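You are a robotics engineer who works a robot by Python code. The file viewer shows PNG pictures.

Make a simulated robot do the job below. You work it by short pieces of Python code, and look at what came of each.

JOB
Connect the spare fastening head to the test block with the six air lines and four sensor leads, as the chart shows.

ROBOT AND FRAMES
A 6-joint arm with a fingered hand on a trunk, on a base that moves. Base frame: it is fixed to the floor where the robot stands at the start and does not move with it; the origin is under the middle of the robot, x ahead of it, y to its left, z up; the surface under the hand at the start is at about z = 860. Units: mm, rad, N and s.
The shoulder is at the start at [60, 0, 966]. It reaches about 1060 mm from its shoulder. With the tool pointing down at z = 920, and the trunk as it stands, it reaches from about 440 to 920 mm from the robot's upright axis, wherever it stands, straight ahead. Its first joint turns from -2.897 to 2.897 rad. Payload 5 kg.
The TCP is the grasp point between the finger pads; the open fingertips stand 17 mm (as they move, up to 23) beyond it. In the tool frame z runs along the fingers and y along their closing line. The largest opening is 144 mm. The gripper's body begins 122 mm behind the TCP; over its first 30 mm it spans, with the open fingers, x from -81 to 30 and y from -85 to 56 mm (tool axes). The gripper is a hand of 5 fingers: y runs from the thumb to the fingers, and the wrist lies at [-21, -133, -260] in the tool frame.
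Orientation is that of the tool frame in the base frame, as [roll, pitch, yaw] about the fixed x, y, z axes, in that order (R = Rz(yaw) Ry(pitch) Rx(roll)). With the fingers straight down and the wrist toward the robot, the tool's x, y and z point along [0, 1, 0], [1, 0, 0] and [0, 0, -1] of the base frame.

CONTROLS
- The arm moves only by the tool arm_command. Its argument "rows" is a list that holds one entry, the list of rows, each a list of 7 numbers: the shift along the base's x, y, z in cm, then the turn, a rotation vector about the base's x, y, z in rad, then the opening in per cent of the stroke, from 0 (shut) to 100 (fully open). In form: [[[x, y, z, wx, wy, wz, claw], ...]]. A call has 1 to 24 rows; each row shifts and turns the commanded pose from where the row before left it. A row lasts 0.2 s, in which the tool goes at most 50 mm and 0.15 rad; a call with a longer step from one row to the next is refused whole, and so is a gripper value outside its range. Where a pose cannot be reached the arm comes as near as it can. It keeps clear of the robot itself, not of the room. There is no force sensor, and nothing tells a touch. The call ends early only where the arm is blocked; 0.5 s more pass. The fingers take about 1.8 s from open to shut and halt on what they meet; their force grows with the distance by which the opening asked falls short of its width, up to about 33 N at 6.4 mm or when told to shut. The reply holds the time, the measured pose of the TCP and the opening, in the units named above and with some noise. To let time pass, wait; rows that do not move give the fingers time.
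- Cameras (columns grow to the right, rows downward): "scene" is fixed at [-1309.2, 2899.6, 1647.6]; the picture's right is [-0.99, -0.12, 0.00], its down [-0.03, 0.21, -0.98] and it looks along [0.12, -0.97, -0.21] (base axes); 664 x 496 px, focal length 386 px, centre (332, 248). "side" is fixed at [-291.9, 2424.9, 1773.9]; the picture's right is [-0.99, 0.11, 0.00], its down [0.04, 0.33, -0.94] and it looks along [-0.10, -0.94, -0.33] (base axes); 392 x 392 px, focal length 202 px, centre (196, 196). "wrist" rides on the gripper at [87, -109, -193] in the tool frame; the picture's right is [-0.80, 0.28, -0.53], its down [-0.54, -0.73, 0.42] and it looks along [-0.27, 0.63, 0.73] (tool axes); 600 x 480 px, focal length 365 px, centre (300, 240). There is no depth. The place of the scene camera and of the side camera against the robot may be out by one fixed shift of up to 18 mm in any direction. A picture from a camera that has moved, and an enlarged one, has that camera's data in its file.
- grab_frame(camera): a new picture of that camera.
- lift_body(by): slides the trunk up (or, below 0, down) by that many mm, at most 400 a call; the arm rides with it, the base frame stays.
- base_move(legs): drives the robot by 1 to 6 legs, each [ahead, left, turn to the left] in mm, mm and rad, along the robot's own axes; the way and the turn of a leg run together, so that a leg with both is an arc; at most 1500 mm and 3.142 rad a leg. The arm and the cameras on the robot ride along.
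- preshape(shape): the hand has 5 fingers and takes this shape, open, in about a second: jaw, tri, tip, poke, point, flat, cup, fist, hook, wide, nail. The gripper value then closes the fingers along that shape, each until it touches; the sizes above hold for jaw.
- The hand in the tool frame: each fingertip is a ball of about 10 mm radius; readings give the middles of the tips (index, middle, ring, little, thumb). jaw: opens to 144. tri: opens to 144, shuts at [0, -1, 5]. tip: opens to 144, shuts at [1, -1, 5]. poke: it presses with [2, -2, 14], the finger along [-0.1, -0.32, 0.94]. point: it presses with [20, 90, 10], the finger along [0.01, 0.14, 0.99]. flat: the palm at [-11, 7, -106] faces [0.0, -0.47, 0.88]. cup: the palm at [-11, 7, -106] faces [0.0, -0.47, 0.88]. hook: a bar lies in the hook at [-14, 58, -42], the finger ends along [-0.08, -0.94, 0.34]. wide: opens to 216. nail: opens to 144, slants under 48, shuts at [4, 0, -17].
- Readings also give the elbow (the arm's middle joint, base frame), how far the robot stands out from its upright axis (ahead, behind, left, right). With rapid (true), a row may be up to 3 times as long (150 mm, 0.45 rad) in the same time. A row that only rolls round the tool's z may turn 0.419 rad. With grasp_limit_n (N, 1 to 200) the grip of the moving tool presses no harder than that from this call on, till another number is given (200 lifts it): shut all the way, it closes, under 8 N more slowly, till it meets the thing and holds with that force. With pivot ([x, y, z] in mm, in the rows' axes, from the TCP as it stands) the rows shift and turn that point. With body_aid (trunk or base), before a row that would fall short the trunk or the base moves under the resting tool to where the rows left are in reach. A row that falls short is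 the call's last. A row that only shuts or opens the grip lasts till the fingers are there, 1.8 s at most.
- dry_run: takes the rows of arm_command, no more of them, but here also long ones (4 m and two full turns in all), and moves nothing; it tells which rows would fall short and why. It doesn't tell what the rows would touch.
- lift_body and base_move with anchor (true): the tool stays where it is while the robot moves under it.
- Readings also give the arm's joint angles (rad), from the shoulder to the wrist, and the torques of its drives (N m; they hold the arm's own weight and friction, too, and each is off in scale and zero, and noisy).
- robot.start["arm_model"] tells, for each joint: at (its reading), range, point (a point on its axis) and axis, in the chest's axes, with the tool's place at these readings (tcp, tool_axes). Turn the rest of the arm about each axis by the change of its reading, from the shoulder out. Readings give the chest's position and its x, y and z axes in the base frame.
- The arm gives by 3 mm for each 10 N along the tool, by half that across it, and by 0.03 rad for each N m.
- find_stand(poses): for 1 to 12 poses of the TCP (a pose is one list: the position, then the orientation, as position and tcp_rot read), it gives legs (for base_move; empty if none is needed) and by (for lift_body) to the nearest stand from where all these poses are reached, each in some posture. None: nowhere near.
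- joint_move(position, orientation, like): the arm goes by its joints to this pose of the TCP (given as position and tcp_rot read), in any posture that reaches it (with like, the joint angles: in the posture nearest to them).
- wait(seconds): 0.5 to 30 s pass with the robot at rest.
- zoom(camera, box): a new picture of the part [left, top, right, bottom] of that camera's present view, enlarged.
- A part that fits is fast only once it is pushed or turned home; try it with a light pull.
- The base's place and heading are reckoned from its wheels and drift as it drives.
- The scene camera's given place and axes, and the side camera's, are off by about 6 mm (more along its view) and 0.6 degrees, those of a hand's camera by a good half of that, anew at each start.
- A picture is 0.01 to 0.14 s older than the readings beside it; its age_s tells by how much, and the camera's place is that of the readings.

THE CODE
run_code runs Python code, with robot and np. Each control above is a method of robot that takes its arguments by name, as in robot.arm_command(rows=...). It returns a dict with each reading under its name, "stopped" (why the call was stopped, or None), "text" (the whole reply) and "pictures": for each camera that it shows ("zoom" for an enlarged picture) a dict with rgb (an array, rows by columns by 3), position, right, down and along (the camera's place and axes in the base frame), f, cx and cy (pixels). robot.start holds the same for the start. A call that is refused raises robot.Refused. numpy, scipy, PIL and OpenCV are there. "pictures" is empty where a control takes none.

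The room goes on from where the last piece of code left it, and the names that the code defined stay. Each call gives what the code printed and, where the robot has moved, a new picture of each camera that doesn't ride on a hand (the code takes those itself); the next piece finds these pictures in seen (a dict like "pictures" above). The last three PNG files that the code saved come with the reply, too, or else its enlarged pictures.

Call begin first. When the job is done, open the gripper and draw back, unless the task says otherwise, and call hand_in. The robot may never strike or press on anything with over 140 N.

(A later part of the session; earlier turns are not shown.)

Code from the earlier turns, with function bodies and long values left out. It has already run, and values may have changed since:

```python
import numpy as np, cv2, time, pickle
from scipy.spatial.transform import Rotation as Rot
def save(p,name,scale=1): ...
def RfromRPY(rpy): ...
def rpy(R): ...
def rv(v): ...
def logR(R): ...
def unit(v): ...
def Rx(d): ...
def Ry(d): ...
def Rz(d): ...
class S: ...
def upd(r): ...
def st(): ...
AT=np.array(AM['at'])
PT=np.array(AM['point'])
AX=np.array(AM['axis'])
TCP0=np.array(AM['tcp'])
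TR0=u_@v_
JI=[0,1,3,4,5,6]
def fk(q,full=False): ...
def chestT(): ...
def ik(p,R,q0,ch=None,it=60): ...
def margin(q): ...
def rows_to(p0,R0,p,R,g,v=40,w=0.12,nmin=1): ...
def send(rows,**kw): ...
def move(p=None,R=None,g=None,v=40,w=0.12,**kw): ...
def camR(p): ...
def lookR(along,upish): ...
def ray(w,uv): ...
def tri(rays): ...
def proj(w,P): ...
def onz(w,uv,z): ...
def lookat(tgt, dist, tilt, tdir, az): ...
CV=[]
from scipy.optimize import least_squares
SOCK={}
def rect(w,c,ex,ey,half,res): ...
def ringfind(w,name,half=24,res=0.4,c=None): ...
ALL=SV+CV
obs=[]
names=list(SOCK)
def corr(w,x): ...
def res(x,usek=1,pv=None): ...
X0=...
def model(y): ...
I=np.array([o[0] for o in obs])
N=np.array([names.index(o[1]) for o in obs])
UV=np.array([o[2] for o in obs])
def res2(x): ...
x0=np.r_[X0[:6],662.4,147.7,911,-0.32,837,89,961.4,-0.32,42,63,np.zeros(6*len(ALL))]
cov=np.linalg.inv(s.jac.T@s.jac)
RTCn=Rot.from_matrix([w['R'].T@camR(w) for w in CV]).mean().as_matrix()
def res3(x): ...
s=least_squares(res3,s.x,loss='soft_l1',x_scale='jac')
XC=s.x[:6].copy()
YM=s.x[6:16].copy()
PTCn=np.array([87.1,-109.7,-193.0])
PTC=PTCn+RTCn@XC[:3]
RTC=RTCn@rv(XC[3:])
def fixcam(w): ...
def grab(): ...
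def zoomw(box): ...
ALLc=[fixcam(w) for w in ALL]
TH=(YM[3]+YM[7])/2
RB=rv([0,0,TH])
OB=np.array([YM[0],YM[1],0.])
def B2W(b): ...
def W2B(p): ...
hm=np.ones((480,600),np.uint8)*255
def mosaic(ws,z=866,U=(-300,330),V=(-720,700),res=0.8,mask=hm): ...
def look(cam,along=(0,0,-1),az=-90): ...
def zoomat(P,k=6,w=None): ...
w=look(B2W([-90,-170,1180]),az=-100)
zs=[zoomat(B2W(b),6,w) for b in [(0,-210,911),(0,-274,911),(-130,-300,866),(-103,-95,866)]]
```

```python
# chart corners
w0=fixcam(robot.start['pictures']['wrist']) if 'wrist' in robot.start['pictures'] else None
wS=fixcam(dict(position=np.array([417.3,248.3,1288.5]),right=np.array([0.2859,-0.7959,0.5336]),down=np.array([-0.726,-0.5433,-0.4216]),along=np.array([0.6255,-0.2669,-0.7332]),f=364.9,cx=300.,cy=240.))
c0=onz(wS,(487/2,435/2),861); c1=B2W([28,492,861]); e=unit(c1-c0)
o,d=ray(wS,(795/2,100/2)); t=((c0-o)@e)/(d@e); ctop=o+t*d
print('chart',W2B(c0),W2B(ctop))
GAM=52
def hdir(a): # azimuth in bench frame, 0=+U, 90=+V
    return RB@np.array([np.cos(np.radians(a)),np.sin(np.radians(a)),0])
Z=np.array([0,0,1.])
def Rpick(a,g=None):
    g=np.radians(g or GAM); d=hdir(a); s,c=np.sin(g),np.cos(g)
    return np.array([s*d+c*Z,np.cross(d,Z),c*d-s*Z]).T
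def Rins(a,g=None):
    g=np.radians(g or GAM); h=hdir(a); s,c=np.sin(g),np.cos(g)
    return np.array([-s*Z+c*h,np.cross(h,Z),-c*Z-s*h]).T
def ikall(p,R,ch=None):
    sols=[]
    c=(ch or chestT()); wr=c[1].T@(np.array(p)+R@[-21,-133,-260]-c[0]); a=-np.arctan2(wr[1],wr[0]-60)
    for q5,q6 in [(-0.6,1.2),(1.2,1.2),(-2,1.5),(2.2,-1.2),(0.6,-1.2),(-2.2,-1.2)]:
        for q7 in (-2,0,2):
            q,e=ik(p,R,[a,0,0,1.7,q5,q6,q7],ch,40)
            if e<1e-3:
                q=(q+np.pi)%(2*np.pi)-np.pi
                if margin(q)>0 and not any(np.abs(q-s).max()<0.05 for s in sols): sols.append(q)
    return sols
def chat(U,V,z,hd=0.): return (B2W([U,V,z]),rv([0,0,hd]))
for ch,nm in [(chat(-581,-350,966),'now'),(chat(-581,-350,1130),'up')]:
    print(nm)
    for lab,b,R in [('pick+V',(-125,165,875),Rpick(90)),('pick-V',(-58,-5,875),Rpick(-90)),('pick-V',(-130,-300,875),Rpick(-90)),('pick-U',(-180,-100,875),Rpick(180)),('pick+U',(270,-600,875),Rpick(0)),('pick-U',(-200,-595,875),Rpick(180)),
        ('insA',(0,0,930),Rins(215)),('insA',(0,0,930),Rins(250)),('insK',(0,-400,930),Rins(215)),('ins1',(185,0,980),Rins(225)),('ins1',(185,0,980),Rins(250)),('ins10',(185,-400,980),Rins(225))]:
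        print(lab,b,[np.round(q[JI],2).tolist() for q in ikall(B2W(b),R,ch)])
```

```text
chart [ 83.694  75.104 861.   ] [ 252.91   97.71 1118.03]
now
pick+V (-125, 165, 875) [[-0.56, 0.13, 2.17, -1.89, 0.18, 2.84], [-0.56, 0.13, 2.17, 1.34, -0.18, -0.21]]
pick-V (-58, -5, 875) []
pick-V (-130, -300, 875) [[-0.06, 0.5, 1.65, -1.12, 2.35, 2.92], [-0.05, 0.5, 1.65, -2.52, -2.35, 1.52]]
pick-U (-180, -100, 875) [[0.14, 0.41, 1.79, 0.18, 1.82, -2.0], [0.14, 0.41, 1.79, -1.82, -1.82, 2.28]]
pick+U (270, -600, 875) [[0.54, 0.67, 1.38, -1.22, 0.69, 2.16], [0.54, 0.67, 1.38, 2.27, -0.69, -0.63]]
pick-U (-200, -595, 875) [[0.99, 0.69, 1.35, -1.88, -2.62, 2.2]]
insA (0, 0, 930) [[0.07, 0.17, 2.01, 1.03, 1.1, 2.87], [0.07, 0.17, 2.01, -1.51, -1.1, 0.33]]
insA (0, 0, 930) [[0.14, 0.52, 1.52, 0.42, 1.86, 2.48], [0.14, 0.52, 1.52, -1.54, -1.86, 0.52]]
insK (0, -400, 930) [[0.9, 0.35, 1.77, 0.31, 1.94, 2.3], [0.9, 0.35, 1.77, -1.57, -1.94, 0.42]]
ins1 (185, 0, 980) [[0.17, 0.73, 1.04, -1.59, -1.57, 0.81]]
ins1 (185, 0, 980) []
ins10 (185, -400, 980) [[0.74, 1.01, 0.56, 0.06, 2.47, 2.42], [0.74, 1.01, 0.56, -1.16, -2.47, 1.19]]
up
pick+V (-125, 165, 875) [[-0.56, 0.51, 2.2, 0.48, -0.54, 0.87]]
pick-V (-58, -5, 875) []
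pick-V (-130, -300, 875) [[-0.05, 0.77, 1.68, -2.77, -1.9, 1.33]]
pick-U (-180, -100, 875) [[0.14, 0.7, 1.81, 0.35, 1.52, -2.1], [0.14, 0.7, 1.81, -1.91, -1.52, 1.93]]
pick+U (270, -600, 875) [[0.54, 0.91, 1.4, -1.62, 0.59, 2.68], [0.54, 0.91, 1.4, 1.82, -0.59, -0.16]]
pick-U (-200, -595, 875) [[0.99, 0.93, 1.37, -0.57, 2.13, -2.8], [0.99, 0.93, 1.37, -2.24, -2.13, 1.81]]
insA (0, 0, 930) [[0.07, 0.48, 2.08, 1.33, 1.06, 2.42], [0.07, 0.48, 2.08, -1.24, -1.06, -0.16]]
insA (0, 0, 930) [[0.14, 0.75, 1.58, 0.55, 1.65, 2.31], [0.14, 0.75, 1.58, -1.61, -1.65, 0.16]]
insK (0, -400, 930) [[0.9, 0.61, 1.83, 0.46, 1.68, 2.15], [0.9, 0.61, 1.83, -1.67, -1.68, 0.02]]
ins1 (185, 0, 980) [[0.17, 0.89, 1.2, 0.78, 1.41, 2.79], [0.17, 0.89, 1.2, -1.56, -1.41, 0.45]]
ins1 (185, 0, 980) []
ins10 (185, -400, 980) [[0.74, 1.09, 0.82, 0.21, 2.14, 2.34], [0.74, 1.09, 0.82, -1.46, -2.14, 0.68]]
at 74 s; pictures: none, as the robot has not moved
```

```python
def RA(a,th,g=None):
    g=np.radians(g or GAM); t=np.radians(th); h=hdir(a); s,c=np.sin(g),np.cos(g)
    d=np.cos(t)*h-np.sin(t)*Z; n=np.sin(t)*h+np.cos(t)*Z
    return np.array([s*d+c*n,np.cross(h,Z),c*d-s*n]).T
def interp(wps,v=40,w=7):
    out=[np.array(wps[0],float)]
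    for a,b in zip(wps[:-1],wps[1:]):
        a=np.array(a,float); b=np.array(b,float)
        n=int(max(1,np.ceil(np.linalg.norm(b[:3]-a[:3])/v),np.ceil(np.linalg.norm(b[3:5]-a[3:5])/w)))
        out+=[a+(b-a)*(i+1)/n for i in range(n)]
    return out
# fast analytic IK (spherical wrist)
_a=[unit(AX[i]) for i in JI]
WC0=PT[5].copy(); WT=TR0.T@(WC0-TCP0)
def _rot(a,t):
    K=np.array([[0,-a[2],a[1]],[a[2],0,-a[0]],[-a[1],a[0],0]]); return np.eye(3)+np.sin(t)*K+(1-np.cos(t))*K@K
def _ang(a,u,v):
    u=u-a*(a@u); v=v-a*(a@v); return np.arctan2(a@np.cross(u,v),u@v)
def wrap(x): return (x+np.pi)%(2*np.pi)-np.pi
def aik(p,R,br,ch=None):
    c,Rc=ch if ch is not None else chestT()
    p=Rc.T@(p-c); R=Rc.T@R; wc=p+R@WT; sh=PT[1]
    d1=_ang(_a[0],WC0-sh,wc-sh); R1=_rot(_a[0],d1); t=R1.T@(wc-sh)
    e=PT[3]-sh; f=WC0-PT[3]; l1,l2=np.linalg.norm(e),np.linalg.norm(f)
    cs=(t@t-l1*l1-l2*l2)/(2*l1*l2)
    if abs(cs)>1: return None
    d4=np.arccos(cs)-_ang(_a[2],e,f); R4=_rot(_a[2],d4)
    d2=_ang(_a[1],e+R4@f,t); M=(R1@_rot(_a[1],d2)@R4).T@R@TR0.T
    a5,a6,a7=_a[3:]; v=M@a7
    # angle about a6 from the straight pose
    cs=(a5@v-(a5@a6)*(a6@a7))/np.sqrt((1-(a5@a6)**2)*(1-(a6@a7)**2))
    if abs(cs)>1: return None
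    d6=_ang(a6,a7,a5)+br*np.arccos(cs); R6=_rot(a6,d6)
    d5=_ang(a5,R6@a7,v); N=(_rot(a5,d5)@R6).T@M; d7=_ang(a7,a6,N@a6)
    return wrap(AT+np.array([d1,d2,0,d4,d5,d6,d7]))
print(aik(S.p,S.R,1),S.q,aik(S.p,S.R,-1))
def pathq(poses,br,ch=None):
    Q=[]
    for p,R in poses:
        q=aik(p,R,br,ch)
        if q is None: return -1,None
        Q.append(q)
    Q=np.array(Q); m=min(min(margin(q) for q in Q),np.abs(Q[:,5]).min()-0.15,Q[:,3].min()-0.4)
    if len(Q)>1 and np.abs(np.diff(Q,axis=0)).max()>1: m=min(m,-0.5)
    return m,Q
def poses(wps,v=60,w=15): return [(B2W(x[:3]),RA(x[3],x[4])) for x in interp(wps,v,w)]
def sweep(wps,Us=(-581,),Vs=range(-700,501,100),Zs=(850,966,1130),show=True):
    P=poses(wps); best=[]
    for br in (1,-1):
        for U in Us:
            for z in Zs:
                ms=[pathq(P,br,chat(U,V,z,TH))[0] for V in Vs]
                if show: print(br,U,z,' '.join('%5.2f'%m if m>0 else '    .' for m in ms))
                best+=[(m,br,U,V,z) for m,V in zip(ms,Vs)]
    return sorted(best)[::-1]
print('V      ',list(range(-700,501,100)))
for lab,wps in [('Bk2 right->A',[(-58,-5,875,270,0),(-58,-5,980,270,0),(0,0,980,215,90),(0,0,925,215,90)]),
  ('Bl1 left->C',[(-125,165,875,90,0),(-125,165,980,90,0),(0,-84,980,215,90),(0,-84,925,215,90)]),
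  ('Bl1 left->1',[(-125,165,875,90,0),(-125,165,1030,90,0),(185,0,1030,215,90),(185,0,975,215,90)]),
  ('Bl1 right->1',[(-130,-300,875,270,0),(-130,-300,1030,270,0),(185,0,1030,215,90),(185,0,975,215,90)])]:
    print(lab); sweep(wps)
```

```text
[-0.233 -0.197  0.     2.126 -0.558  1.198  2.344] [-0.232 -0.197  0.     2.128 -0.553  1.196  2.339] [-0.233 -0.197  0.     2.126 -3.041 -1.198 -0.14 ]
V       [-700, -600, -500, -400, -300, -200, -100, 0, 100, 200, 300, 400, 500]
Bk2 right->A
1 -581 850     .     .     .     .     .     .     .     .     .     .     .     .     .
1 -581 966     .     .     .     .     .     .     .     .     .     .     .     .     .
1 -581 1130     .     .     .     .     .     .     .     .     .     .  0.08     .     .
-1 -581 850     .     .     .     .     .     .     .     .     .     .     .     .     .
-1 -581 966     .     .     .     .     .     .     .     .     .     .     .     .     .
-1 -581 1130     .     .     .     .     .  0.08  0.29  0.08     .     .     .     .     .
Bl1 left->C
1 -581 850     .     .  0.01     .     .     .     .     .     .     .     .     .     .
1 -581 966     .     .     .     .     .     .     .     .     .     .     .     .     .
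1 -581 1130     .     .     .     .     .     .     .     .     .     .     .     .     .
-1 -581 850     .     .     .     .     .     .     .     .     .     .     .     .     .
-1 -581 966     .     .     .     .     .     .     .     .  0.02  0.16     .     .     .
-1 -581 1130     .     .     .     .     .     .     .     .     .  0.12  0.15     .     .
Bl1 left->1
1 -581 850     .     .     .  0.16     .     .     .     .     .     .     .     .     .
1 -581 966     .     .  0.15     .     .     .     .     .     .     .     .     .     .
1 -581 1130     .  0.05     .     .     .     .     .     .     .     .     .     .     .
-1 -581 850     .     .     .     .     .     .     .     .     .     .     .     .     .
-1 -581 966     .     .     .     .     .     .     .     .  0.02     .     .     .     .
-1 -581 1130     .     .     .     .     .     .     .     .     .  0.12     .     .     .
Bl1 right->1
1 -581 850     .     .     .     .     .     .     .     .     .     .     .     .     .
1 -581 966     .     .     .     .     .     .     .     .     .     .     .     .     .
1 -581 1130     .     .     .     .     .     .     .     .     .     .     .     .     .
-1 -581 850     .     .     .     .     .     .     .     .     .     .     .     .     .
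-1 -581 966     .     .     .     .     .     .     .     .     .     .     .     .     .
-1 -581 1130     .     .  0.17  0.22  0.03     .     .     .     .     .     .     .     .
at 74 s; pictures: none, as the robot has not moved
```

```python
for dV in (-300,0,300):
  for z in (850,1100):
    print('robot V offset',dV,'chest',z,'   a=',list(range(0,360,15)))
    for br in (1,-1):
        for th,b in ((0,(-130,0,875)),(45,(-60,0,980)),(90,(0,0,930)),(90,(185,0,980))):
            s=''
            for a in range(0,360,15):
                q=aik(B2W(b),RA(a,th),br,chat(-581,dV,z,TH))
                s+='          ' if q is None else ' %4.1f/%4.1f'%(q[4],q[6])
            print('%2d %2d %4d'%(br,th,b[0]),s)
```

```text
0    0                      -2.1/-0.3 -1.8/-0.0 -1.7/ 0.1 -1.6/ 0.2 -1.5/ 0.2 -1.5/ 0.2 -1.3/ 0.1 -0.7/-0.6  0.7/-2.2  0.9/-2.8  0.8/ 3.1  0.6/ 2.9  0.4/ 2.6  0.2/ 2.3 -0.2/ 1.9                                                                      
 1 90  185                                                    -1.6/-0.2 -1.4/-0.1 -1.3/-0.1 -1.0/-0.3 -0.4/-0.9  0.5/-2.0  0.8/-2.6  0.7/-2.9  0.6/-3.1  0.4/ 2.9  0.1/ 2.6                                                                                
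-1  0 -130   2.6/-0.0  2.5/-0.4  2.6/-1.1 -2.9/-2.2 -2.1/-3.1 -1.9/ 2.8 -1.8/ 2.7 -1.8/ 2.6 -1.7/ 2.6 -1.7/ 2.6 -1.7/ 2.6 -1.6/ 2.6 -1.5/ 2.7 -1.4/ 2.8                                         -2.2/ 1.8 -2.5/ 1.4 -2.8/ 1.1 -3.1/ 0.8  3.0/ 0.6  2.8/ 0.3
-1 45  -60  -2.9/-0.6 -3.1/-0.9  3.1/-1.2  3.0/-1.6  3.0/-1.9  3.1/-2.3 -3.0/-2.8 -2.7/ 3.0 -2.4/ 2.6 -2.2/ 2.4 -2.1/ 2.2 -1.9/ 2.0 -1.8/ 1.9 -1.7/ 1.9 -1.5/ 1.9 -1.2/ 2.2                                                                       -2.6/-0.1
-1 90    0                      -2.8/-1.1  3.0/-1.5  2.8/-1.7  2.6/-1.9  2.4/-2.2  2.2/-2.4  2.2/-2.7  2.6/ 2.7 -2.2/ 1.2 -1.8/ 0.8 -1.6/ 0.7 -1.6/ 0.7 -1.5/ 0.7 -1.4/ 0.8 -1.2/ 1.0                                                                      
-1 90  185                                                     2.6/-2.3  2.5/-2.5  2.4/-2.7  2.4/-3.1  2.9/ 2.4 -2.4/ 1.4 -1.9/ 1.0 -1.8/ 0.9 -1.6/ 0.9 -1.4/ 1.1 -1.0/ 1.6                                                                                
robot V offset 0 chest 1100    a= [0, 15, 30, 45, 60, 75, 90, 105, 120, 135, 150, 165, 180, 195, 210, 225, 240, 255, 270, 285, 300, 315, 330, 345]
 1  0 -130  -1.7/-2.9 -2.1/-2.8 -2.7/-2.6  2.9/-2.4  2.2/-2.2  1.7/-2.1  1.3/-2.0  1.0/-2.0  0.7/-2.0  0.5/-2.0  0.3/-2.1  0.1/-2.2 -0.1/-2.4 -0.3/-2.5 -0.5/-2.7 -0.6/-2.8 -0.7/-3.0 -0.8/-3.0 -0.9/-3.1 -1.0/-3.1 -1.0/-3.1 -1.1/-3.1 -1.3/-3.0 -1.5/-3.0
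 1 45  -60  -1.1/ 1.6 -1.1/ 1.5 -1.1/ 1.4 -1.1/ 1.3 -1.1/ 1.1 -0.9/ 0.8 -0.5/ 0.3  0.3/-0.8  0.6/-1.5  0.7/-1.9  0.6/-2.2  0.5/-2.4  0.3/-2.6  0.2/-2.9 -0.0/-3.1 -0.2/ 3.0 -0.4/ 2.7 -0.5/ 2.5 -0.7/ 2.3 -0.8/ 2.1 -0.9/ 2.0 -1.0/ 1.8 -1.0/ 1.7 -1.1/ 1.6
 1 90    0  -1.9/ 0.0 -1.6/ 0.4 -1.5/ 0.5 -1.5/ 0.6 -1.5/ 0.7 -1.6/ 0.8 -1.8/ 1.0 -2.0/ 1.1 -2.4/ 1.3 -3.0/ 1.7  2.5/ 2.1  1.8/ 2.3  1.3/ 2.4  1.0/ 2.3  0.7/ 2.3  0.4/ 2.1  0.1/ 2.0 -0.2/ 1.8 -0.6/ 1.4                                                  
 1 90  185                                          -1.6/ 0.2 -1.6/ 0.4 -1.6/ 0.5 -1.8/ 0.7 -2.1/ 1.0 -2.9/ 1.6  2.3/ 2.5  1.6/ 2.8  1.2/ 2.8  0.9/ 2.7  0.6/ 2.6  0.3/ 2.4 -0.1/ 2.1                                                                      
-1  0 -130   2.0/ 0.8  1.5/ 0.8  0.9/ 0.9  0.1/ 1.1 -0.6/ 1.4 -1.0/ 1.5 -1.3/ 1.7 -1.6/ 1.8 -1.7/ 1.9 -1.8/ 1.9 -1.9/ 1.9 -2.0/ 2.0 -2.0/ 2.0 -2.1/ 1.9 -2.2/ 1.9 -2.3/ 1.8 -2.4/ 1.6 -2.6/ 1.5 -2.8/ 1.3 -3.0/ 1.2  3.1/ 1.0  2.9/ 0.9  2.6/ 0.8  2.3/ 0.8
-1 45  -60   3.0/-0.6  2.9/-0.8  2.7/-1.1  2.6/-1.3  2.5/-1.6  2.5/-2.0  2.8/-2.7 -2.7/ 2.5 -2.2/ 1.9 -2.1/ 1.6 -2.0/ 1.5 -2.0/ 1.4 -2.0/ 1.3 -2.0/ 1.2 -2.1/ 1.1 -2.1/ 1.1 -2.1/ 1.0 -2.2/ 0.9 -2.3/ 0.7 -2.4/ 0.5 -2.6/ 0.3 -2.7/ 0.1 -2.9/-0.2 -3.1/-0.4
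-1 90    0  -2.3/-0.4 -2.9/-0.9  3.1/-1.2  2.8/-1.3  2.5/-1.5  2.3/-1.5  2.0/-1.5  1.6/-1.5  1.1/-1.4  0.4/-1.1 -0.3/-0.7 -0.9/-0.4 -1.2/-0.2 -1.4/-0.1 -1.6/ 0.0 -1.7/ 0.1 -1.7/ 0.2 -1.7/ 0.3 -1.6/ 0.5                                                  
-1 90  185                                           2.6/-1.8  2.4/-1.9  2.1/-2.0  1.8/-2.0  1.3/-1.9  0.4/-1.3 -0.7/-0.4 -1.2/-0.0 -1.4/ 0.2 -1.5/ 0.3 -1.6/ 0.4 -1.5/ 0.6 -1.1/ 1.1                                                                      
robot V offset 300 chest 850    a= [0, 15, 30, 45, 60, 75, 90, 105, 120, 135, 150, 165, 180, 195, 210, 225, 240, 255, 270, 285, 300, 315, 330, 345]
 1  0 -130  -0.6/ 1.5  0.5/ 0.1  0.8/-0.6  0.8/-0.9  0.6/-1.2  0.5/-1.4  0.3/-1.6  0.1/-1.8 -0.1/-2.1 -0.5/-2.5                                                                       -1.6/ 2.3 -1.5/ 2.4 -1.4/ 2.4 -1.4/ 2.4 -1.4/ 2.4 -1.3/ 2.3 -1.2/ 2.0
 1 45  -60  -1.2/ 0.7 -1.1/ 0.5 -0.9/ 0.3 -0.6/ 0.0 -0.4/-0.3 -0.1/-0.8  0.1/-1.2  0.1/-1.6  0.1/-1.9  0.1/-2.2 -0.1/-2.6 -0.3/-2.9 -0.9/ 2.7                                                                                 -1.8/ 0.6 -1.5/ 0.7 -1.3/ 0.7
 1 90    0            -1.9/-0.3 -1.7/-0.0 -1.6/ 0.1 -1.5/ 0.2 -1.4/ 0.2 -1.3/ 0.1 -0.7/-0.6  0.8/-2.3  1.0/-2.8  0.9/-3.1  0.7/ 2.9  0.5/ 2.7  0.2/ 2.4 -0.3/ 2.0                                                                                          
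 1 90  185                                          -1.5/-0.4 -1.3/-0.2 -1.1/-0.3 -0.7/-0.6  0.1/-1.5  0.7/-2.3  0.7/-2.7  0.6/-2.9  0.5/ 3.1                                                                                                              
-1  0 -130   2.7/-1.5 -2.5/-2.8 -2.0/ 2.9 -1.8/ 2.7 -1.8/ 2.7 -1.8/ 2.6 -1.7/ 2.6 -1.6/ 2.7 -1.5/ 2.8 -1.3/ 3.0                                                                       -2.7/ 1.2 -3.0/ 0.9  3.0/ 0.6  2.8/ 0.3  2.6/ 0.0  2.4/-0.3  2.4/-0.7
-1 45  -60   3.0/-1.4  3.0/-1.7  3.0/-2.1  3.1/-2.5 -2.9/-2.9 -2.7/ 2.9 -2.4/ 2.6 -2.2/ 2.3 -2.1/ 2.2 -1.9/ 2.1 -1.8/ 2.0 -1.6/ 2.1 -1.1/ 2.5                                                                                 -2.5/-0.2 -2.9/-0.7 -3.1/-1.0
-1 90    0             3.0/-1.6  2.7/-1.8  2.5/-2.0  2.4/-2.2  2.2/-2.5  2.2/-2.8  2.6/ 2.7 -2.1/ 1.1 -1.8/ 0.7 -1.7/ 0.7 -1.6/ 0.7 -1.5/ 0.7 -1.4/ 0.9 -1.0/ 1.2                                                                                          
-1 90  185                                           2.6/-2.5  2.5/-2.7  2.5/-3.0  2.7/ 2.8 -2.8/ 1.8 -2.1/ 1.2 -1.9/ 1.0 -1.7/ 1.0 -1.5/ 1.1                                                                                                              
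robot V offset 300 chest 1100    a= [0, 15, 30, 45, 60, 75, 90, 105, 120, 135, 150, 165, 180, 195, 210, 225, 240, 255, 270, 285, 300, 315, 330, 345]
 1  0 -130  -3.0/-2.5  2.6/-2.2  2.0/-2.0  1.5/-1.9  1.1/-1.8  0.8/-1.8  0.6/-1.9  0.4/-2.0  0.1/-2.1 -0.1/-2.3 -0.3/-2.5 -0.6/-2.8 -0.8/-3.0 -1.0/ 3.1 -1.0/ 3.0 -1.1/ 3.0 -1.1/ 3.0 -1.1/ 3.0 -1.2/ 3.0 -1.3/ 3.1 -1.4/ 3.1 -1.6/-3.1 -1.9/-3.0 -2.4/-2.8
 1 45  -60  -1.1/ 1.3 -1.1/ 1.2 -1.0/ 1.0 -0.8/ 0.7 -0.3/ 0.0  0.3/-0.9  0.6/-1.5  0.6/-1.9  0.5/-2.1  0.4/-2.4  0.3/-2.6  0.1/-2.9 -0.1/-3.1 -0.3/ 2.9 -0.5/ 2.6 -0.7/ 2.3 -0.9/ 2.1 -1.0/ 1.9 -1.1/ 1.7 -1.1/ 1.6 -1.1/ 1.6 -1.1/ 1.5 -1.1/ 1.4 -1.1/ 1.4
 1 90    0  -1.7/ 0.2 -1.6/ 0.4 -1.6/ 0.6 -1.6/ 0.7 -1.8/ 0.9 -2.0/ 1.0 -2.4/ 1.3 -3.0/ 1.7  2.5/ 2.1  1.8/ 2.4  1.4/ 2.5  1.0/ 2.4  0.7/ 2.4  0.4/ 2.2  0.1/ 2.1 -0.3/ 1.7                                                                                
 1 90  185                                -1.6/ 0.1 -1.5/ 0.3 -1.6/ 0.5 -1.8/ 0.7 -2.2/ 1.1  2.7/ 2.3  1.8/ 2.9  1.3/ 2.9  1.0/ 2.9  0.7/ 2.8  0.4/ 2.6                                                                                                    
-1  0 -130   0.5/ 0.9 -0.2/ 1.2 -0.8/ 1.5 -1.2/ 1.7 -1.5/ 1.9 -1.7/ 2.0 -1.8/ 2.1 -1.8/ 2.1 -1.9/ 2.2 -1.9/ 2.2 -1.9/ 2.2 -1.9/ 2.2 -1.9/ 2.2 -2.1/ 2.0 -2.3/ 1.7 -2.6/ 1.5 -2.8/ 1.2 -3.1/ 1.0  3.0/ 0.9  2.7/ 0.8  2.4/ 0.7  2.1/ 0.6  1.7/ 0.7  1.2/ 0.7
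-1 45  -60   2.7/-1.2  2.6/-1.4  2.5/-1.8  2.6/-2.2  3.0/-2.9 -2.6/ 2.4 -2.2/ 1.9 -2.1/ 1.7 -2.1/ 1.6 -2.0/ 1.5 -2.0/ 1.4 -2.0/ 1.3 -2.0/ 1.3 -2.0/ 1.2 -2.0/ 1.1 -2.0/ 1.0 -2.1/ 0.9 -2.2/ 0.7 -2.4/ 0.4 -2.7/ 0.1 -2.9/-0.2 -3.1/-0.5  3.0/-0.7  2.8/-1.0
-1 90    0  -3.1/-1.2  2.8/-1.4  2.6/-1.6  2.3/-1.7  2.0/-1.7  1.6/-1.6  1.1/-1.5  0.4/-1.1 -0.3/-0.7 -0.9/-0.3 -1.2/-0.1 -1.4/ 0.0 -1.6/ 0.1 -1.6/ 0.2 -1.6/ 0.4 -1.4/ 0.6                                                                                
-1 90  185                                 2.6/-2.0  2.3/-2.1  2.0/-2.2  1.7/-2.1  1.1/-1.9 -0.4/-0.7 -1.1/-0.0 -1.4/ 0.2 -1.5/ 0.4 -1.6/ 0.5 -1.5/ 0.7
at 74 s; pictures: none, as the robot has not moved
```

```python
def fullpath(b,a0,sock,a1):
    s=W2B(SOCK[sock]); zi=s[2]+20; zt=max(zi+70,990)
    m=np.array([b[0],b[1]])*0.6+s[:2]*0.4
    return [(b[0],b[1],875,a0,0),(b[0],b[1],980,a0,0),(m[0],m[1],zt,a1,25),(s[0],s[1],zt,a1,90),(s[0],s[1],zi,a1,90)]
def beststand(wps,Us=(-580,-540,-500),Vs=range(-650,251,50),Zs=(1050,1110,1160),n=5):
    P=poses(wps,80,20); out=[]
    for U in Us:
        for V in Vs:
            for z in Zs:
                out.append((round(pathq(P,-1,chat(U,V,z,TH))[0],2),U,V,z))
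    return sorted(out)[::-1][:n]
for lab,a in [('Bk2->A',((-58,-5),270,'A',215)),('Bl1->B',((-130,-300),270,'B',215)),('left->2',((-76,465),90,'2',230)),('left->4',((-125,165),90,'4',230)),('right->3',((-178,-510),270,'3',230))]:
    print(lab,beststand(fullpath(*a)))
r=upd(robot.lift_body(by=190)); st()
```

```text
Bk2->A [(np.float64(0.37), -580, -150, 1160), (np.float64(0.32), -540, -150, 1110), (np.float64(0.31), -540, -150, 1160), (np.float64(0.31), -540, -200, 1160), (np.float64(0.28), -580, -100, 1110)]
Bl1->B [(np.float64(0.49), -500, -600, 1160), (np.float64(0.48), -540, -550, 1160), (np.float64(0.45), -500, -550, 1160), (np.float64(0.45), -500, -550, 1110), (np.float64(0.43), -540, -500, 1110)]
left->2 [(np.float64(-0.08), -500, 150, 1160), (np.float64(-0.08), -500, 150, 1110), (-0.5, -500, 100, 1160), (-0.5, -500, 100, 1110), (-0.5, -500, 100, 1050)]
left->4 [(np.float64(-0.0), -580, -150, 1160), (np.float64(-0.0), -580, -150, 1110), (np.float64(-0.06), -580, -100, 1160), (np.float64(-0.06), -580, -100, 1110), (np.float64(-0.09), -580, -50, 1160)]
right->3 [(np.float64(0.37), -500, -650, 1050), (np.float64(0.29), -500, -650, 1110), (np.float64(0.29), -540, -650, 1110), (np.float64(0.28), -500, -600, 1050), (np.float64(0.27), -540, -600, 1050)]
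t 76.8 p [ 534.3   67.4 1134.5] rpy [-2.43  -0.272 -0.775] w 16.0 q [-0.23  -0.199  0.     2.126 -0.553  1.199  2.337] base [-0.6, 1.4, 0.001] chest [  -0.5    0.6 1153.5]
at 77 s; pictures: scene, side
```

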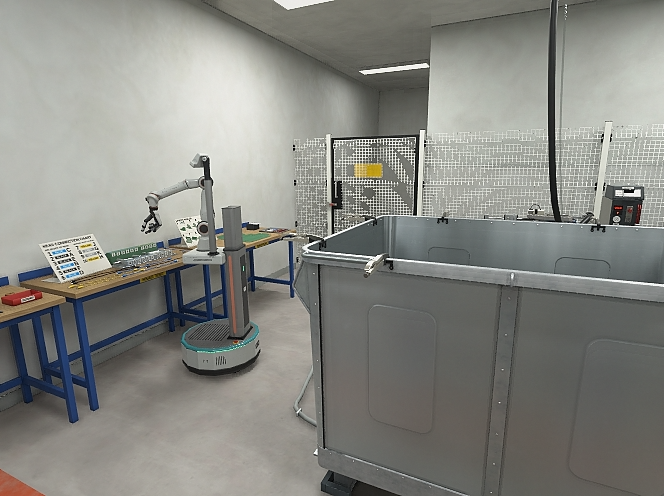

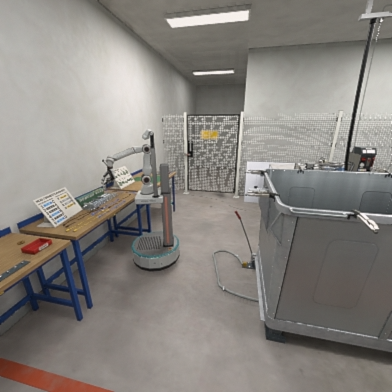

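```python
p=B2W([-130,-250,1150]); R=RA(200,30); q=aik(p,R,-1); print(q,margin(q))
r=upd(robot.joint_move(position=p.tolist(),orientation=rpy(R).tolist(),like=q.tolist())); st()
def basepose():
    x,y,h=S.r['robot x, y, heading']; return W2B([x,y,0])[:2],h-TH
def basego(U,V,anchor=False):
    x,y,h=S.r['robot x, y, heading']; t=B2W([U,V,0])[:2]-[x,y]
    d=rv([0,0,-h])[:2,:2]@t; legs=[[float(d[0]),float(d[1]),0.]]
    if abs(TH-h)>0.03: legs.append([0.,0.,float(TH-h)])
    kw={'anchor':True} if anchor else {}
    r=upd(robot.base_move(legs=legs,**kw)); print('base',basepose()); return r
r=basego(-570,-150); st(); print(r['text'])
w=grab(); save(w,'a.png',1.5)
```

```text
[ 0.372  0.157  0.     1.735 -1.936 -2.011  1.816] 0.830382472203183
t 84.2 p [ 460.4  -48.8 1150.5] rpy [ 3.138 -0.136 -3.115] w 16.0 q [ 0.375  0.152  0.     1.742 -1.934 -2.009  1.808] base [-0.6, 1.4, 0.001] chest [   0.     0.1 1153.6]
base (array([-571.429, -150.313]), np.float64(-0.0009199410913579009))
t 86.7 p [ 493.6   -8.2 1149.8] rpy [ 3.139 -0.143  2.841] w 16.0 q [ 0.375  0.154  0.     1.74  -1.934 -2.012  1.815] base [72.7, 186.0, -0.323] chest [  73.5  185.5 1154.3]
time_s: 86.7
position: [493.6, -8.2, 1149.8]
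tcp_rot: [3.139, -0.143, 2.841]
width: 16.0
shape: tip
fingertips: [[1.1, 16.8, 5.2], [-12.8, -5.5, -66.8], [-35.1, -9.8, -78.1], [-51.2, -11.2, -87.4], [0.1, -18.4, 3.8]]
joint angles: [0.375, 0.154, 0.0, 1.74, -1.934, -2.012, 1.815]
joint torques: [-1.07, -28.98, 0.95, -13.91, 2.22, -0.07, 0.16]
elbow: [200.5, 107.9, 1495.3]
trunk travel left (down, up): [-563.0, 27.0]
robot x, y, heading: [72.7, 186.0, -0.323]
stands out: [575.0, 319.0, 319.0, 319.0]
chest position: [73.5, 185.5, 1154.3]
chest axes: [[0.9479, -0.3186, -0.0008], [0.3186, 0.9479, 0.0001], [0.0007, -0.0003, 1.0]]
at 87 s; pictures: scene, side, a.png
```

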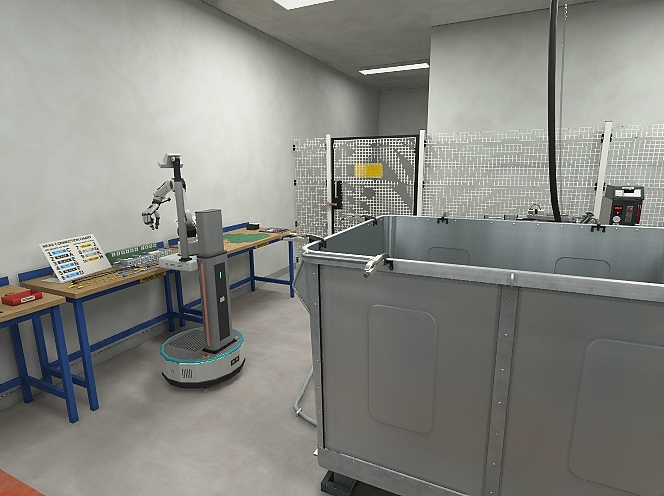

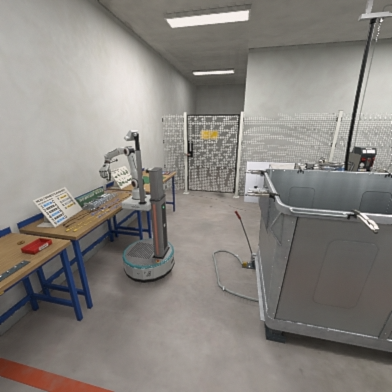

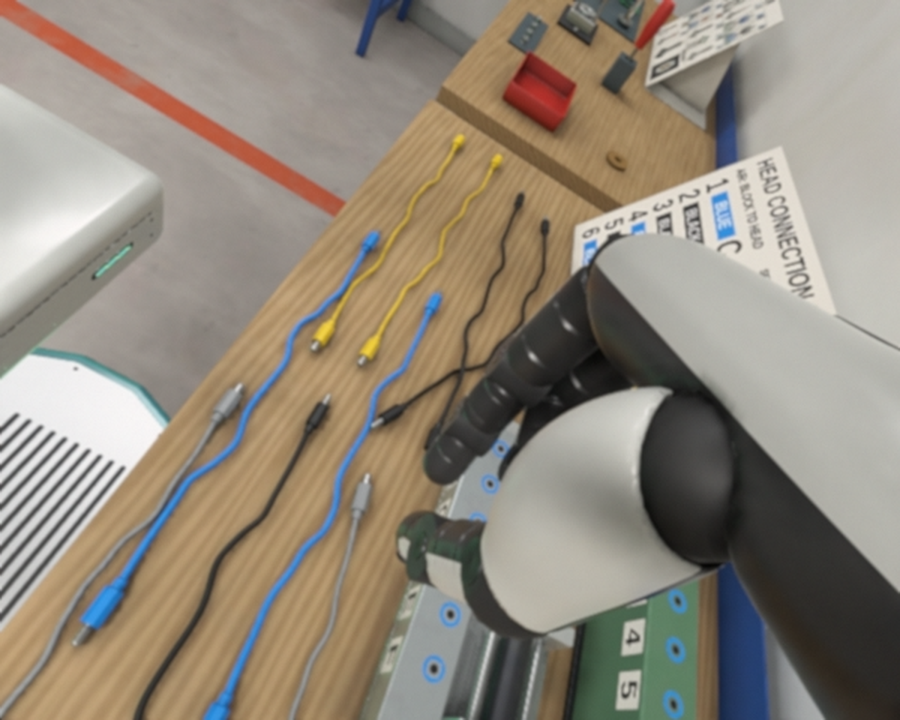

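```python
SB={n:W2B(SOCK[n]) for n in SOCK}   # sockets in bench frame (fixed)
def setbench(ob,th):
    global OB,RB,TH
    OB=np.array(ob,float); TH=th; RB=rv([0,0,th])
    for n in SB: SOCK[n]=B2W(SB[n])
USED=set()
def rings(w,half=24,thr=0.9):
    out=[]
    for n in SOCK:
        if n in USED: continue
        uv=proj(w,SOCK[n])[0]
        if (SOCK[n]-w['position'])@w['along']<50 or not(8<uv[0]<592 and 8<uv[1]<472): continue
        uv,q,im=ringfind(w,n,half=half)
        if q>thr: out.append((n,uv,q))
    return out
def reloc(ws,half=28,zsig=0.5,tsig=0.01,verbose=True):
    ob=[(w,n,uv) for w in ws for n,uv,q in rings(w,half)]
    if len(ob)<2: print('reloc: too few rings',len(ob)); return False
    def f(x):
        R=rv([0,0,x[3]]); return np.r_[np.ravel([proj(w,x[:3]+R@SB[n])[0]-uv for w,n,uv in ob])/0.5,x[2]/zsig,(x[3]-TH)/tsig]
    s=least_squares(f,np.r_[OB,TH],loss='soft_l1',x_scale=[1,1,1,0.003])
    if verbose: print('reloc',[n for w,n,uv in ob],'shift',s.x[:3]-OB,'dth %.4f'%(s.x[3]-TH),'rms px %.2f'%(0.5*np.sqrt(np.mean(s.fun[:-2]**2))))
    setbench(s.x[:3],s.x[3]); return True
def cur():
    # present (U,V,z,a,theta) from the readings
    b=W2B(S.p); y=RB.T@S.R[:,1]; a=(np.degrees(np.arctan2(y[1],y[0]))+90)%360
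    g=np.radians(GAM); d=S.R@[np.sin(g),0,np.cos(g)]
    return np.r_[b,a,np.degrees(np.arctan2(-d[2],d@hdir(a)))]
def go(*wps,g=None,v=40,w=7,check=True,**kw):
    if g is not None: S.g=g
    X=interp([cur()]+[np.array(x,float) for x in wps],v,w)[1:]
    P=[(B2W(x[:3]),RA(x[3],x[4])) for x in X]
    if check:
        m,Q=pathq([(S.p,S.R)]+P,-1)
        assert m>-0.05 and min(margin(q) for q in Q)>0.02,('path',m,None if Q is None else Q[:,JI])
    rows=[]; p0,R0=S.p,S.R
    for p,R in P: rows+=rows_to(p0,R0,p,R,S.g,49,0.148); p0,R0=p,R
    r=send(rows,**kw); S.tgt=(p0,R0); S.err=(RB.T@(S.p-p0),logR(S.R@R0.T)); return r
print(cur())
go((-70,-40,1000,240,10)); print(S.err); w1=grab()
go((-60,45,960,270,0)); print(S.err); w2=grab()
reloc([w1]); reloc([w2]); reloc([w1,w2])
save(np.hstack([w1['rgb'],w2['rgb']]),'a.png',1.5)
z=robot.zoom(camera='scene',box=[100,205,190,272])['pictures']['zoom']; save(z,'b.png',1.5)
```

```text
[-110.7   -201.295 1149.8    181.21    29.807]
(array([0.925, 1.133, 1.7  ]), array([0.001, 0.004, 0.002]))
(array([-0.565,  0.885, -1.4  ]), array([ 0.002, -0.001,  0.001]))
reloc: too few rings 1
reloc ['A', 'B', 'C', 'D', 'E'] shift [ 0.944 -1.174 -0.151] dth -0.0036 rms px 0.17
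reloc ['A', 'A', 'B', 'C', 'D', 'E'] shift [ 0.168 -0.1   -0.057] dth -0.0017 rms px 0.42
at 90 s; pictures: scene, side, a.png, b.png
```

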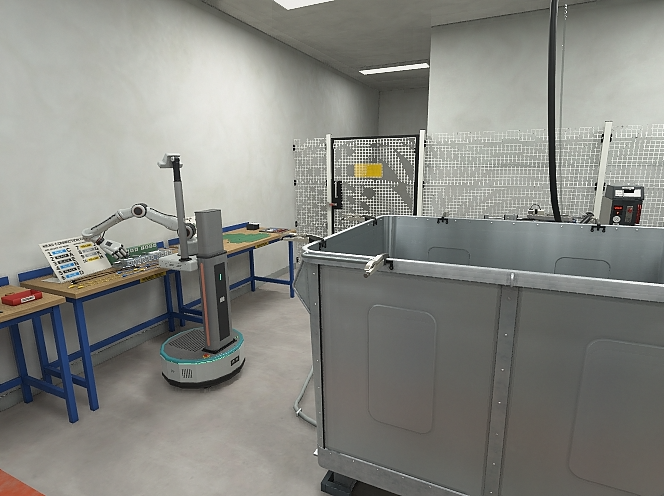

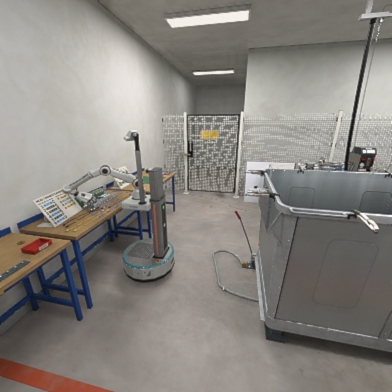

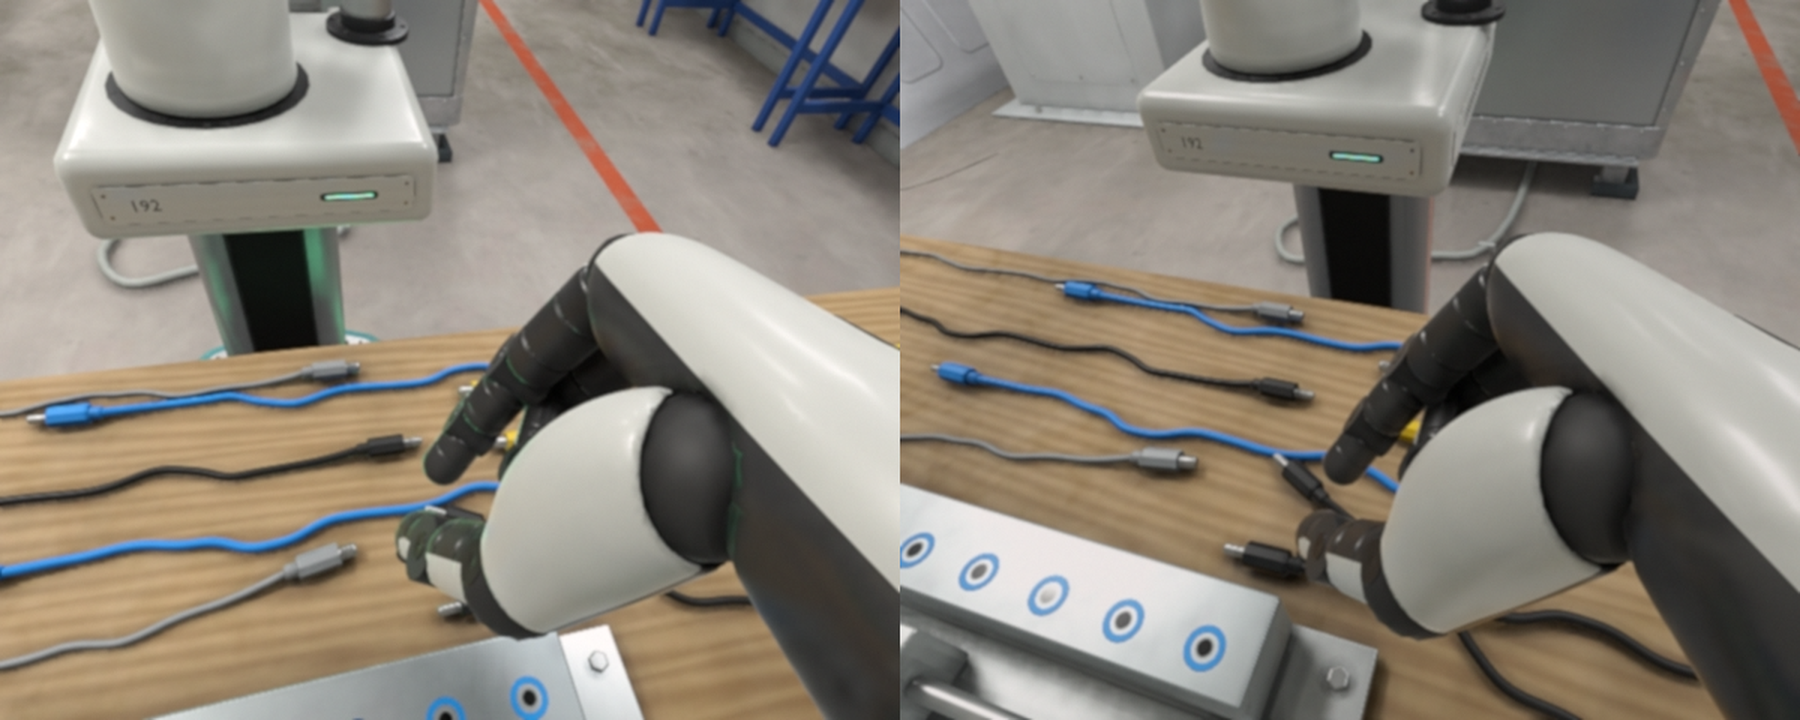

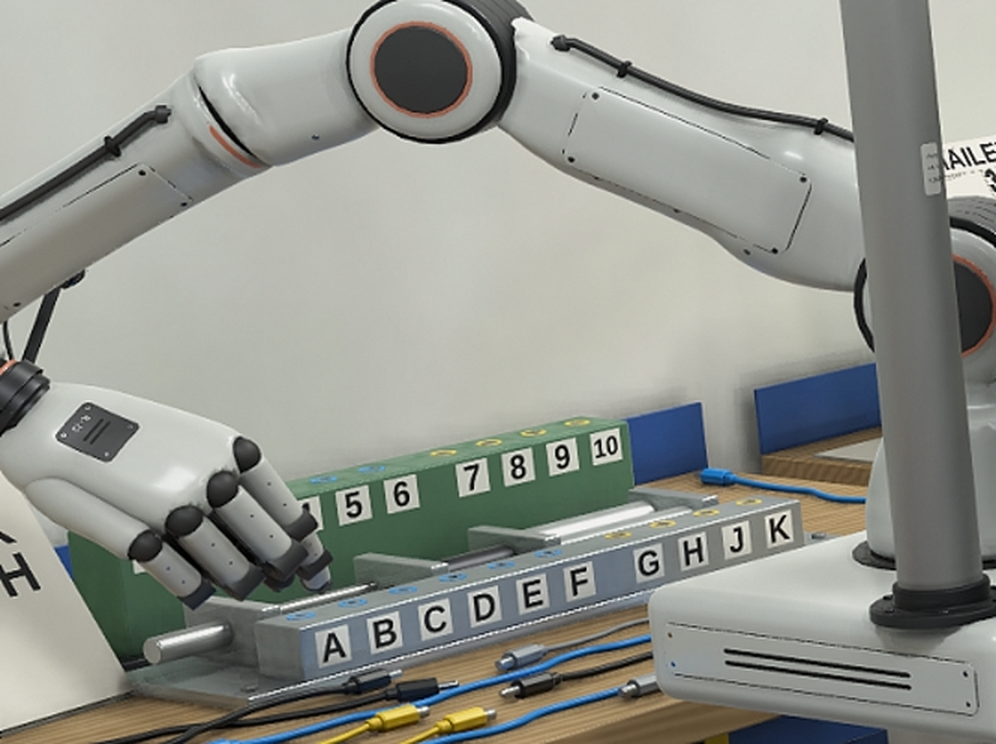

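```python
go((-110,-50,1080,231,0),g=9)
zc=robot.zoom(camera='scene',box=[100,205,190,272])['pictures']['zoom']
def zoomcam(cam,P,half=45):
    ref=seen[cam]; uv=proj(ref,P)[0]; hh=half*ref['rgb'].shape[0]/ref['rgb'].shape[1]
    return robot.zoom(camera=cam,box=[float(round(uv[0]-half)),float(round(uv[1]-hh)),float(round(uv[0]+half)),float(round(uv[1]+hh))])['pictures']['zoom']
def handview(ax,sg,e1,e2):
    v=unit(seen['scene']['position']-S.p); t=S.R[:,ax]*sg
    R=rv(np.cross(t,v)/np.linalg.norm(np.cross(t,v))*np.arccos(t@v))@S.R
    print(aik(S.p,R,-1)); move(S.p,R); upd(robot.wait(seconds=0.5))
    z=zoomcam('scene',S.p+S.R@[-20,0,-80],50)
    im,g=rect(z,S.p+S.R@[-10,0,-90],S.R@e1,S.R@e2,160,0.35); c=np.array([-10,0,-90])
    for k in range(-240,160,20):
        x=int((k-c@e1-g[0])/0.35); y=int((k-c@e2-g[0])/0.35)
        cv2.line(im,(x,0),(x,im.shape[0]),(255,0,0) if k==0 else (0,160,255),1); cv2.putText(im,str(k),(x+1,12),0,0.4,(255,0,0),1)
        cv2.line(im,(0,y),(im.shape[1],y),(255,0,0) if k==0 else (0,160,255),1); cv2.putText(im,str(k),(1,y-2),0,0.4,(255,0,0),1)
    return im
i1=handview(1,1,np.array([1,0,0]),np.array([0,0,1]))
go((-110,-50,1080,160,0),(-110,-50,1080,141,-30),check=True)
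i2=handview(0,1,np.array([0,-1,0]),np.array([0,0,1]))
save(np.hstack([i1,i2]),'a.png'); print(S.r['fingertips'])
```

```text
None
Traceback (most recent call last):
  File "code20", line 19, in <module>
    go((-110,-50,1080,160,0),(-110,-50,1080,141,-30),check=True)
    ~~^^^^^^^^^^^^^^^^^^^^^^^^^^^^^^^^^^^^^^^^^^^^^^^^^^^^^^^^^^
  File "code19", line 36, in go
    assert m>-0.05 and min(margin(q) for q in Q)>0.02,('path',m,None if Q is None else Q[:,JI])
           ^^^^^^^^^^^^^^^^^^^^^^^^^^^^^^^^^^^^^^^^^^
AssertionError: ('path', np.float64(0.007749110356126021), array([[-0.225,  0.698,  1.317, -1.613, -2.855,  2.397],
       [-0.207,  0.652,  1.36 , -1.801, -2.618,  2.299],
       [-0.167,  0.644,  1.372, -1.788, -2.563,  2.322],
       [-0.128,  0.632,  1.393, -1.783, -2.498,  2.335],
       [-0.089,  0.614,  1.422, -1.784, -2.425,  2.342],
       [-0.05 ,  0.591,  1.458, -1.788, -2.348,  2.343],
       [-0.012,  0.564,  1.5  , -1.793, -2.268,  2.342],
       [ 0.025,  0.533,  1.549, -1.798, -2.186,  2.339],
       [ 0.062,  0.499,  1.603, -1.802, -2.102,  2.334],
       [ 0.097,  0.46 ,  1.661, -1.804, -2.018,  2.329],
       [ 0.131,  0.419,  1.723, -1.805, -1.933,  2.323],
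       [ 0.164,  0.374,  1.789, -1.803, -1.848,  2.318],
       [ 0.186,  0.412,  1.778, -1.75 , -1.89 ,  2.391],
       [ 0.209,  0.448,  1.773, -1.695, -1.929,  2.459],
       [ 0.233,  0.482,  1.774, -1.638, -1.965,  2.521],
       [ 0.257,  0.514,  1.781, -1.579, -1.998,  2.577],
       [ 0.282,  0.544,  1.794, -1.518, -2.029,  2.626],
       [ 0.305,  0.573,  1.813, -1.455, -2.058,  2.67 ]]))
at 94 s; pictures: scene, side, 130_zoom.png, 133_zoom.png
```

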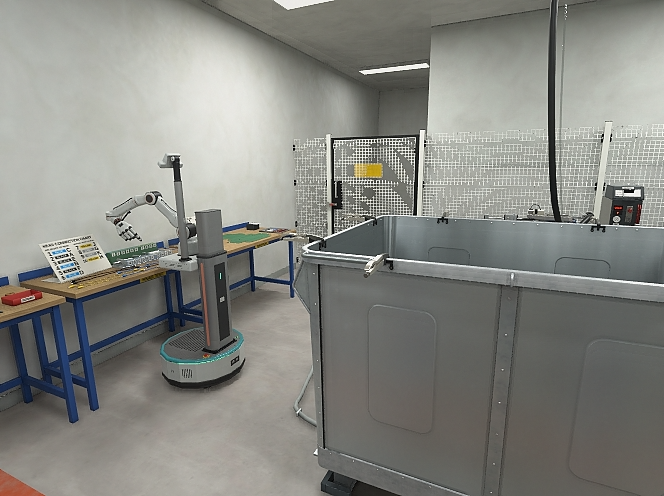

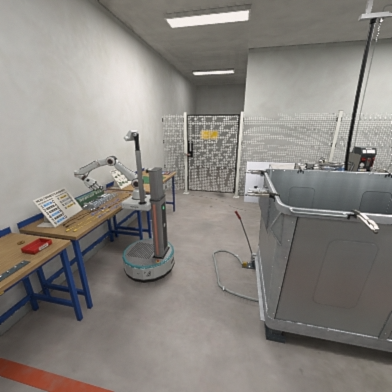

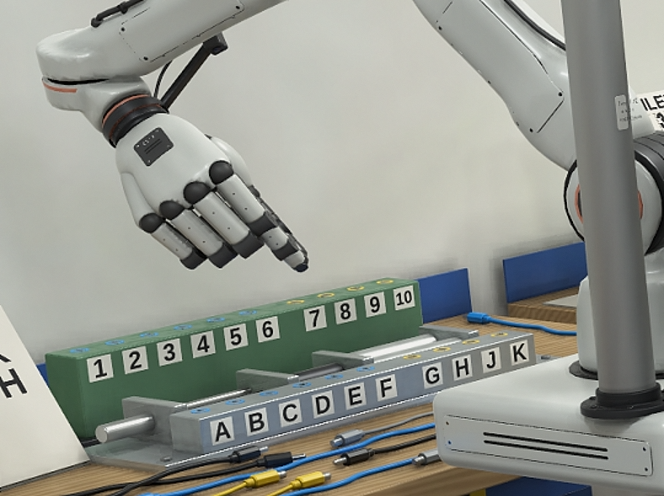

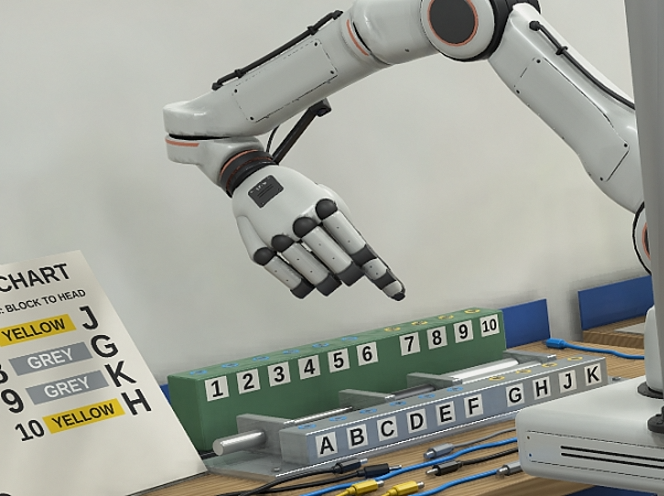

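```python
go((-110,-50,1080,160,0),(-110,-50,1080,141,-30),check=False)
i2=handview(0,1,np.array([0,-1,0]),np.array([0,0,1]))
save(np.hstack([i1,i2]),'a.png'); print(S.r['fingertips'])
```

```text
[ 0.131 -0.114  0.     2.229 -2.012 -1.129  1.996]
[[1.0, 17.5, 5.9], [-12.8, -5.5, -66.8], [-35.1, -9.8, -78.1], [-51.2, -11.2, -87.4], [-0.4, -17.9, 5.0]]
at 102 s; pictures: scene, side, a.png
```

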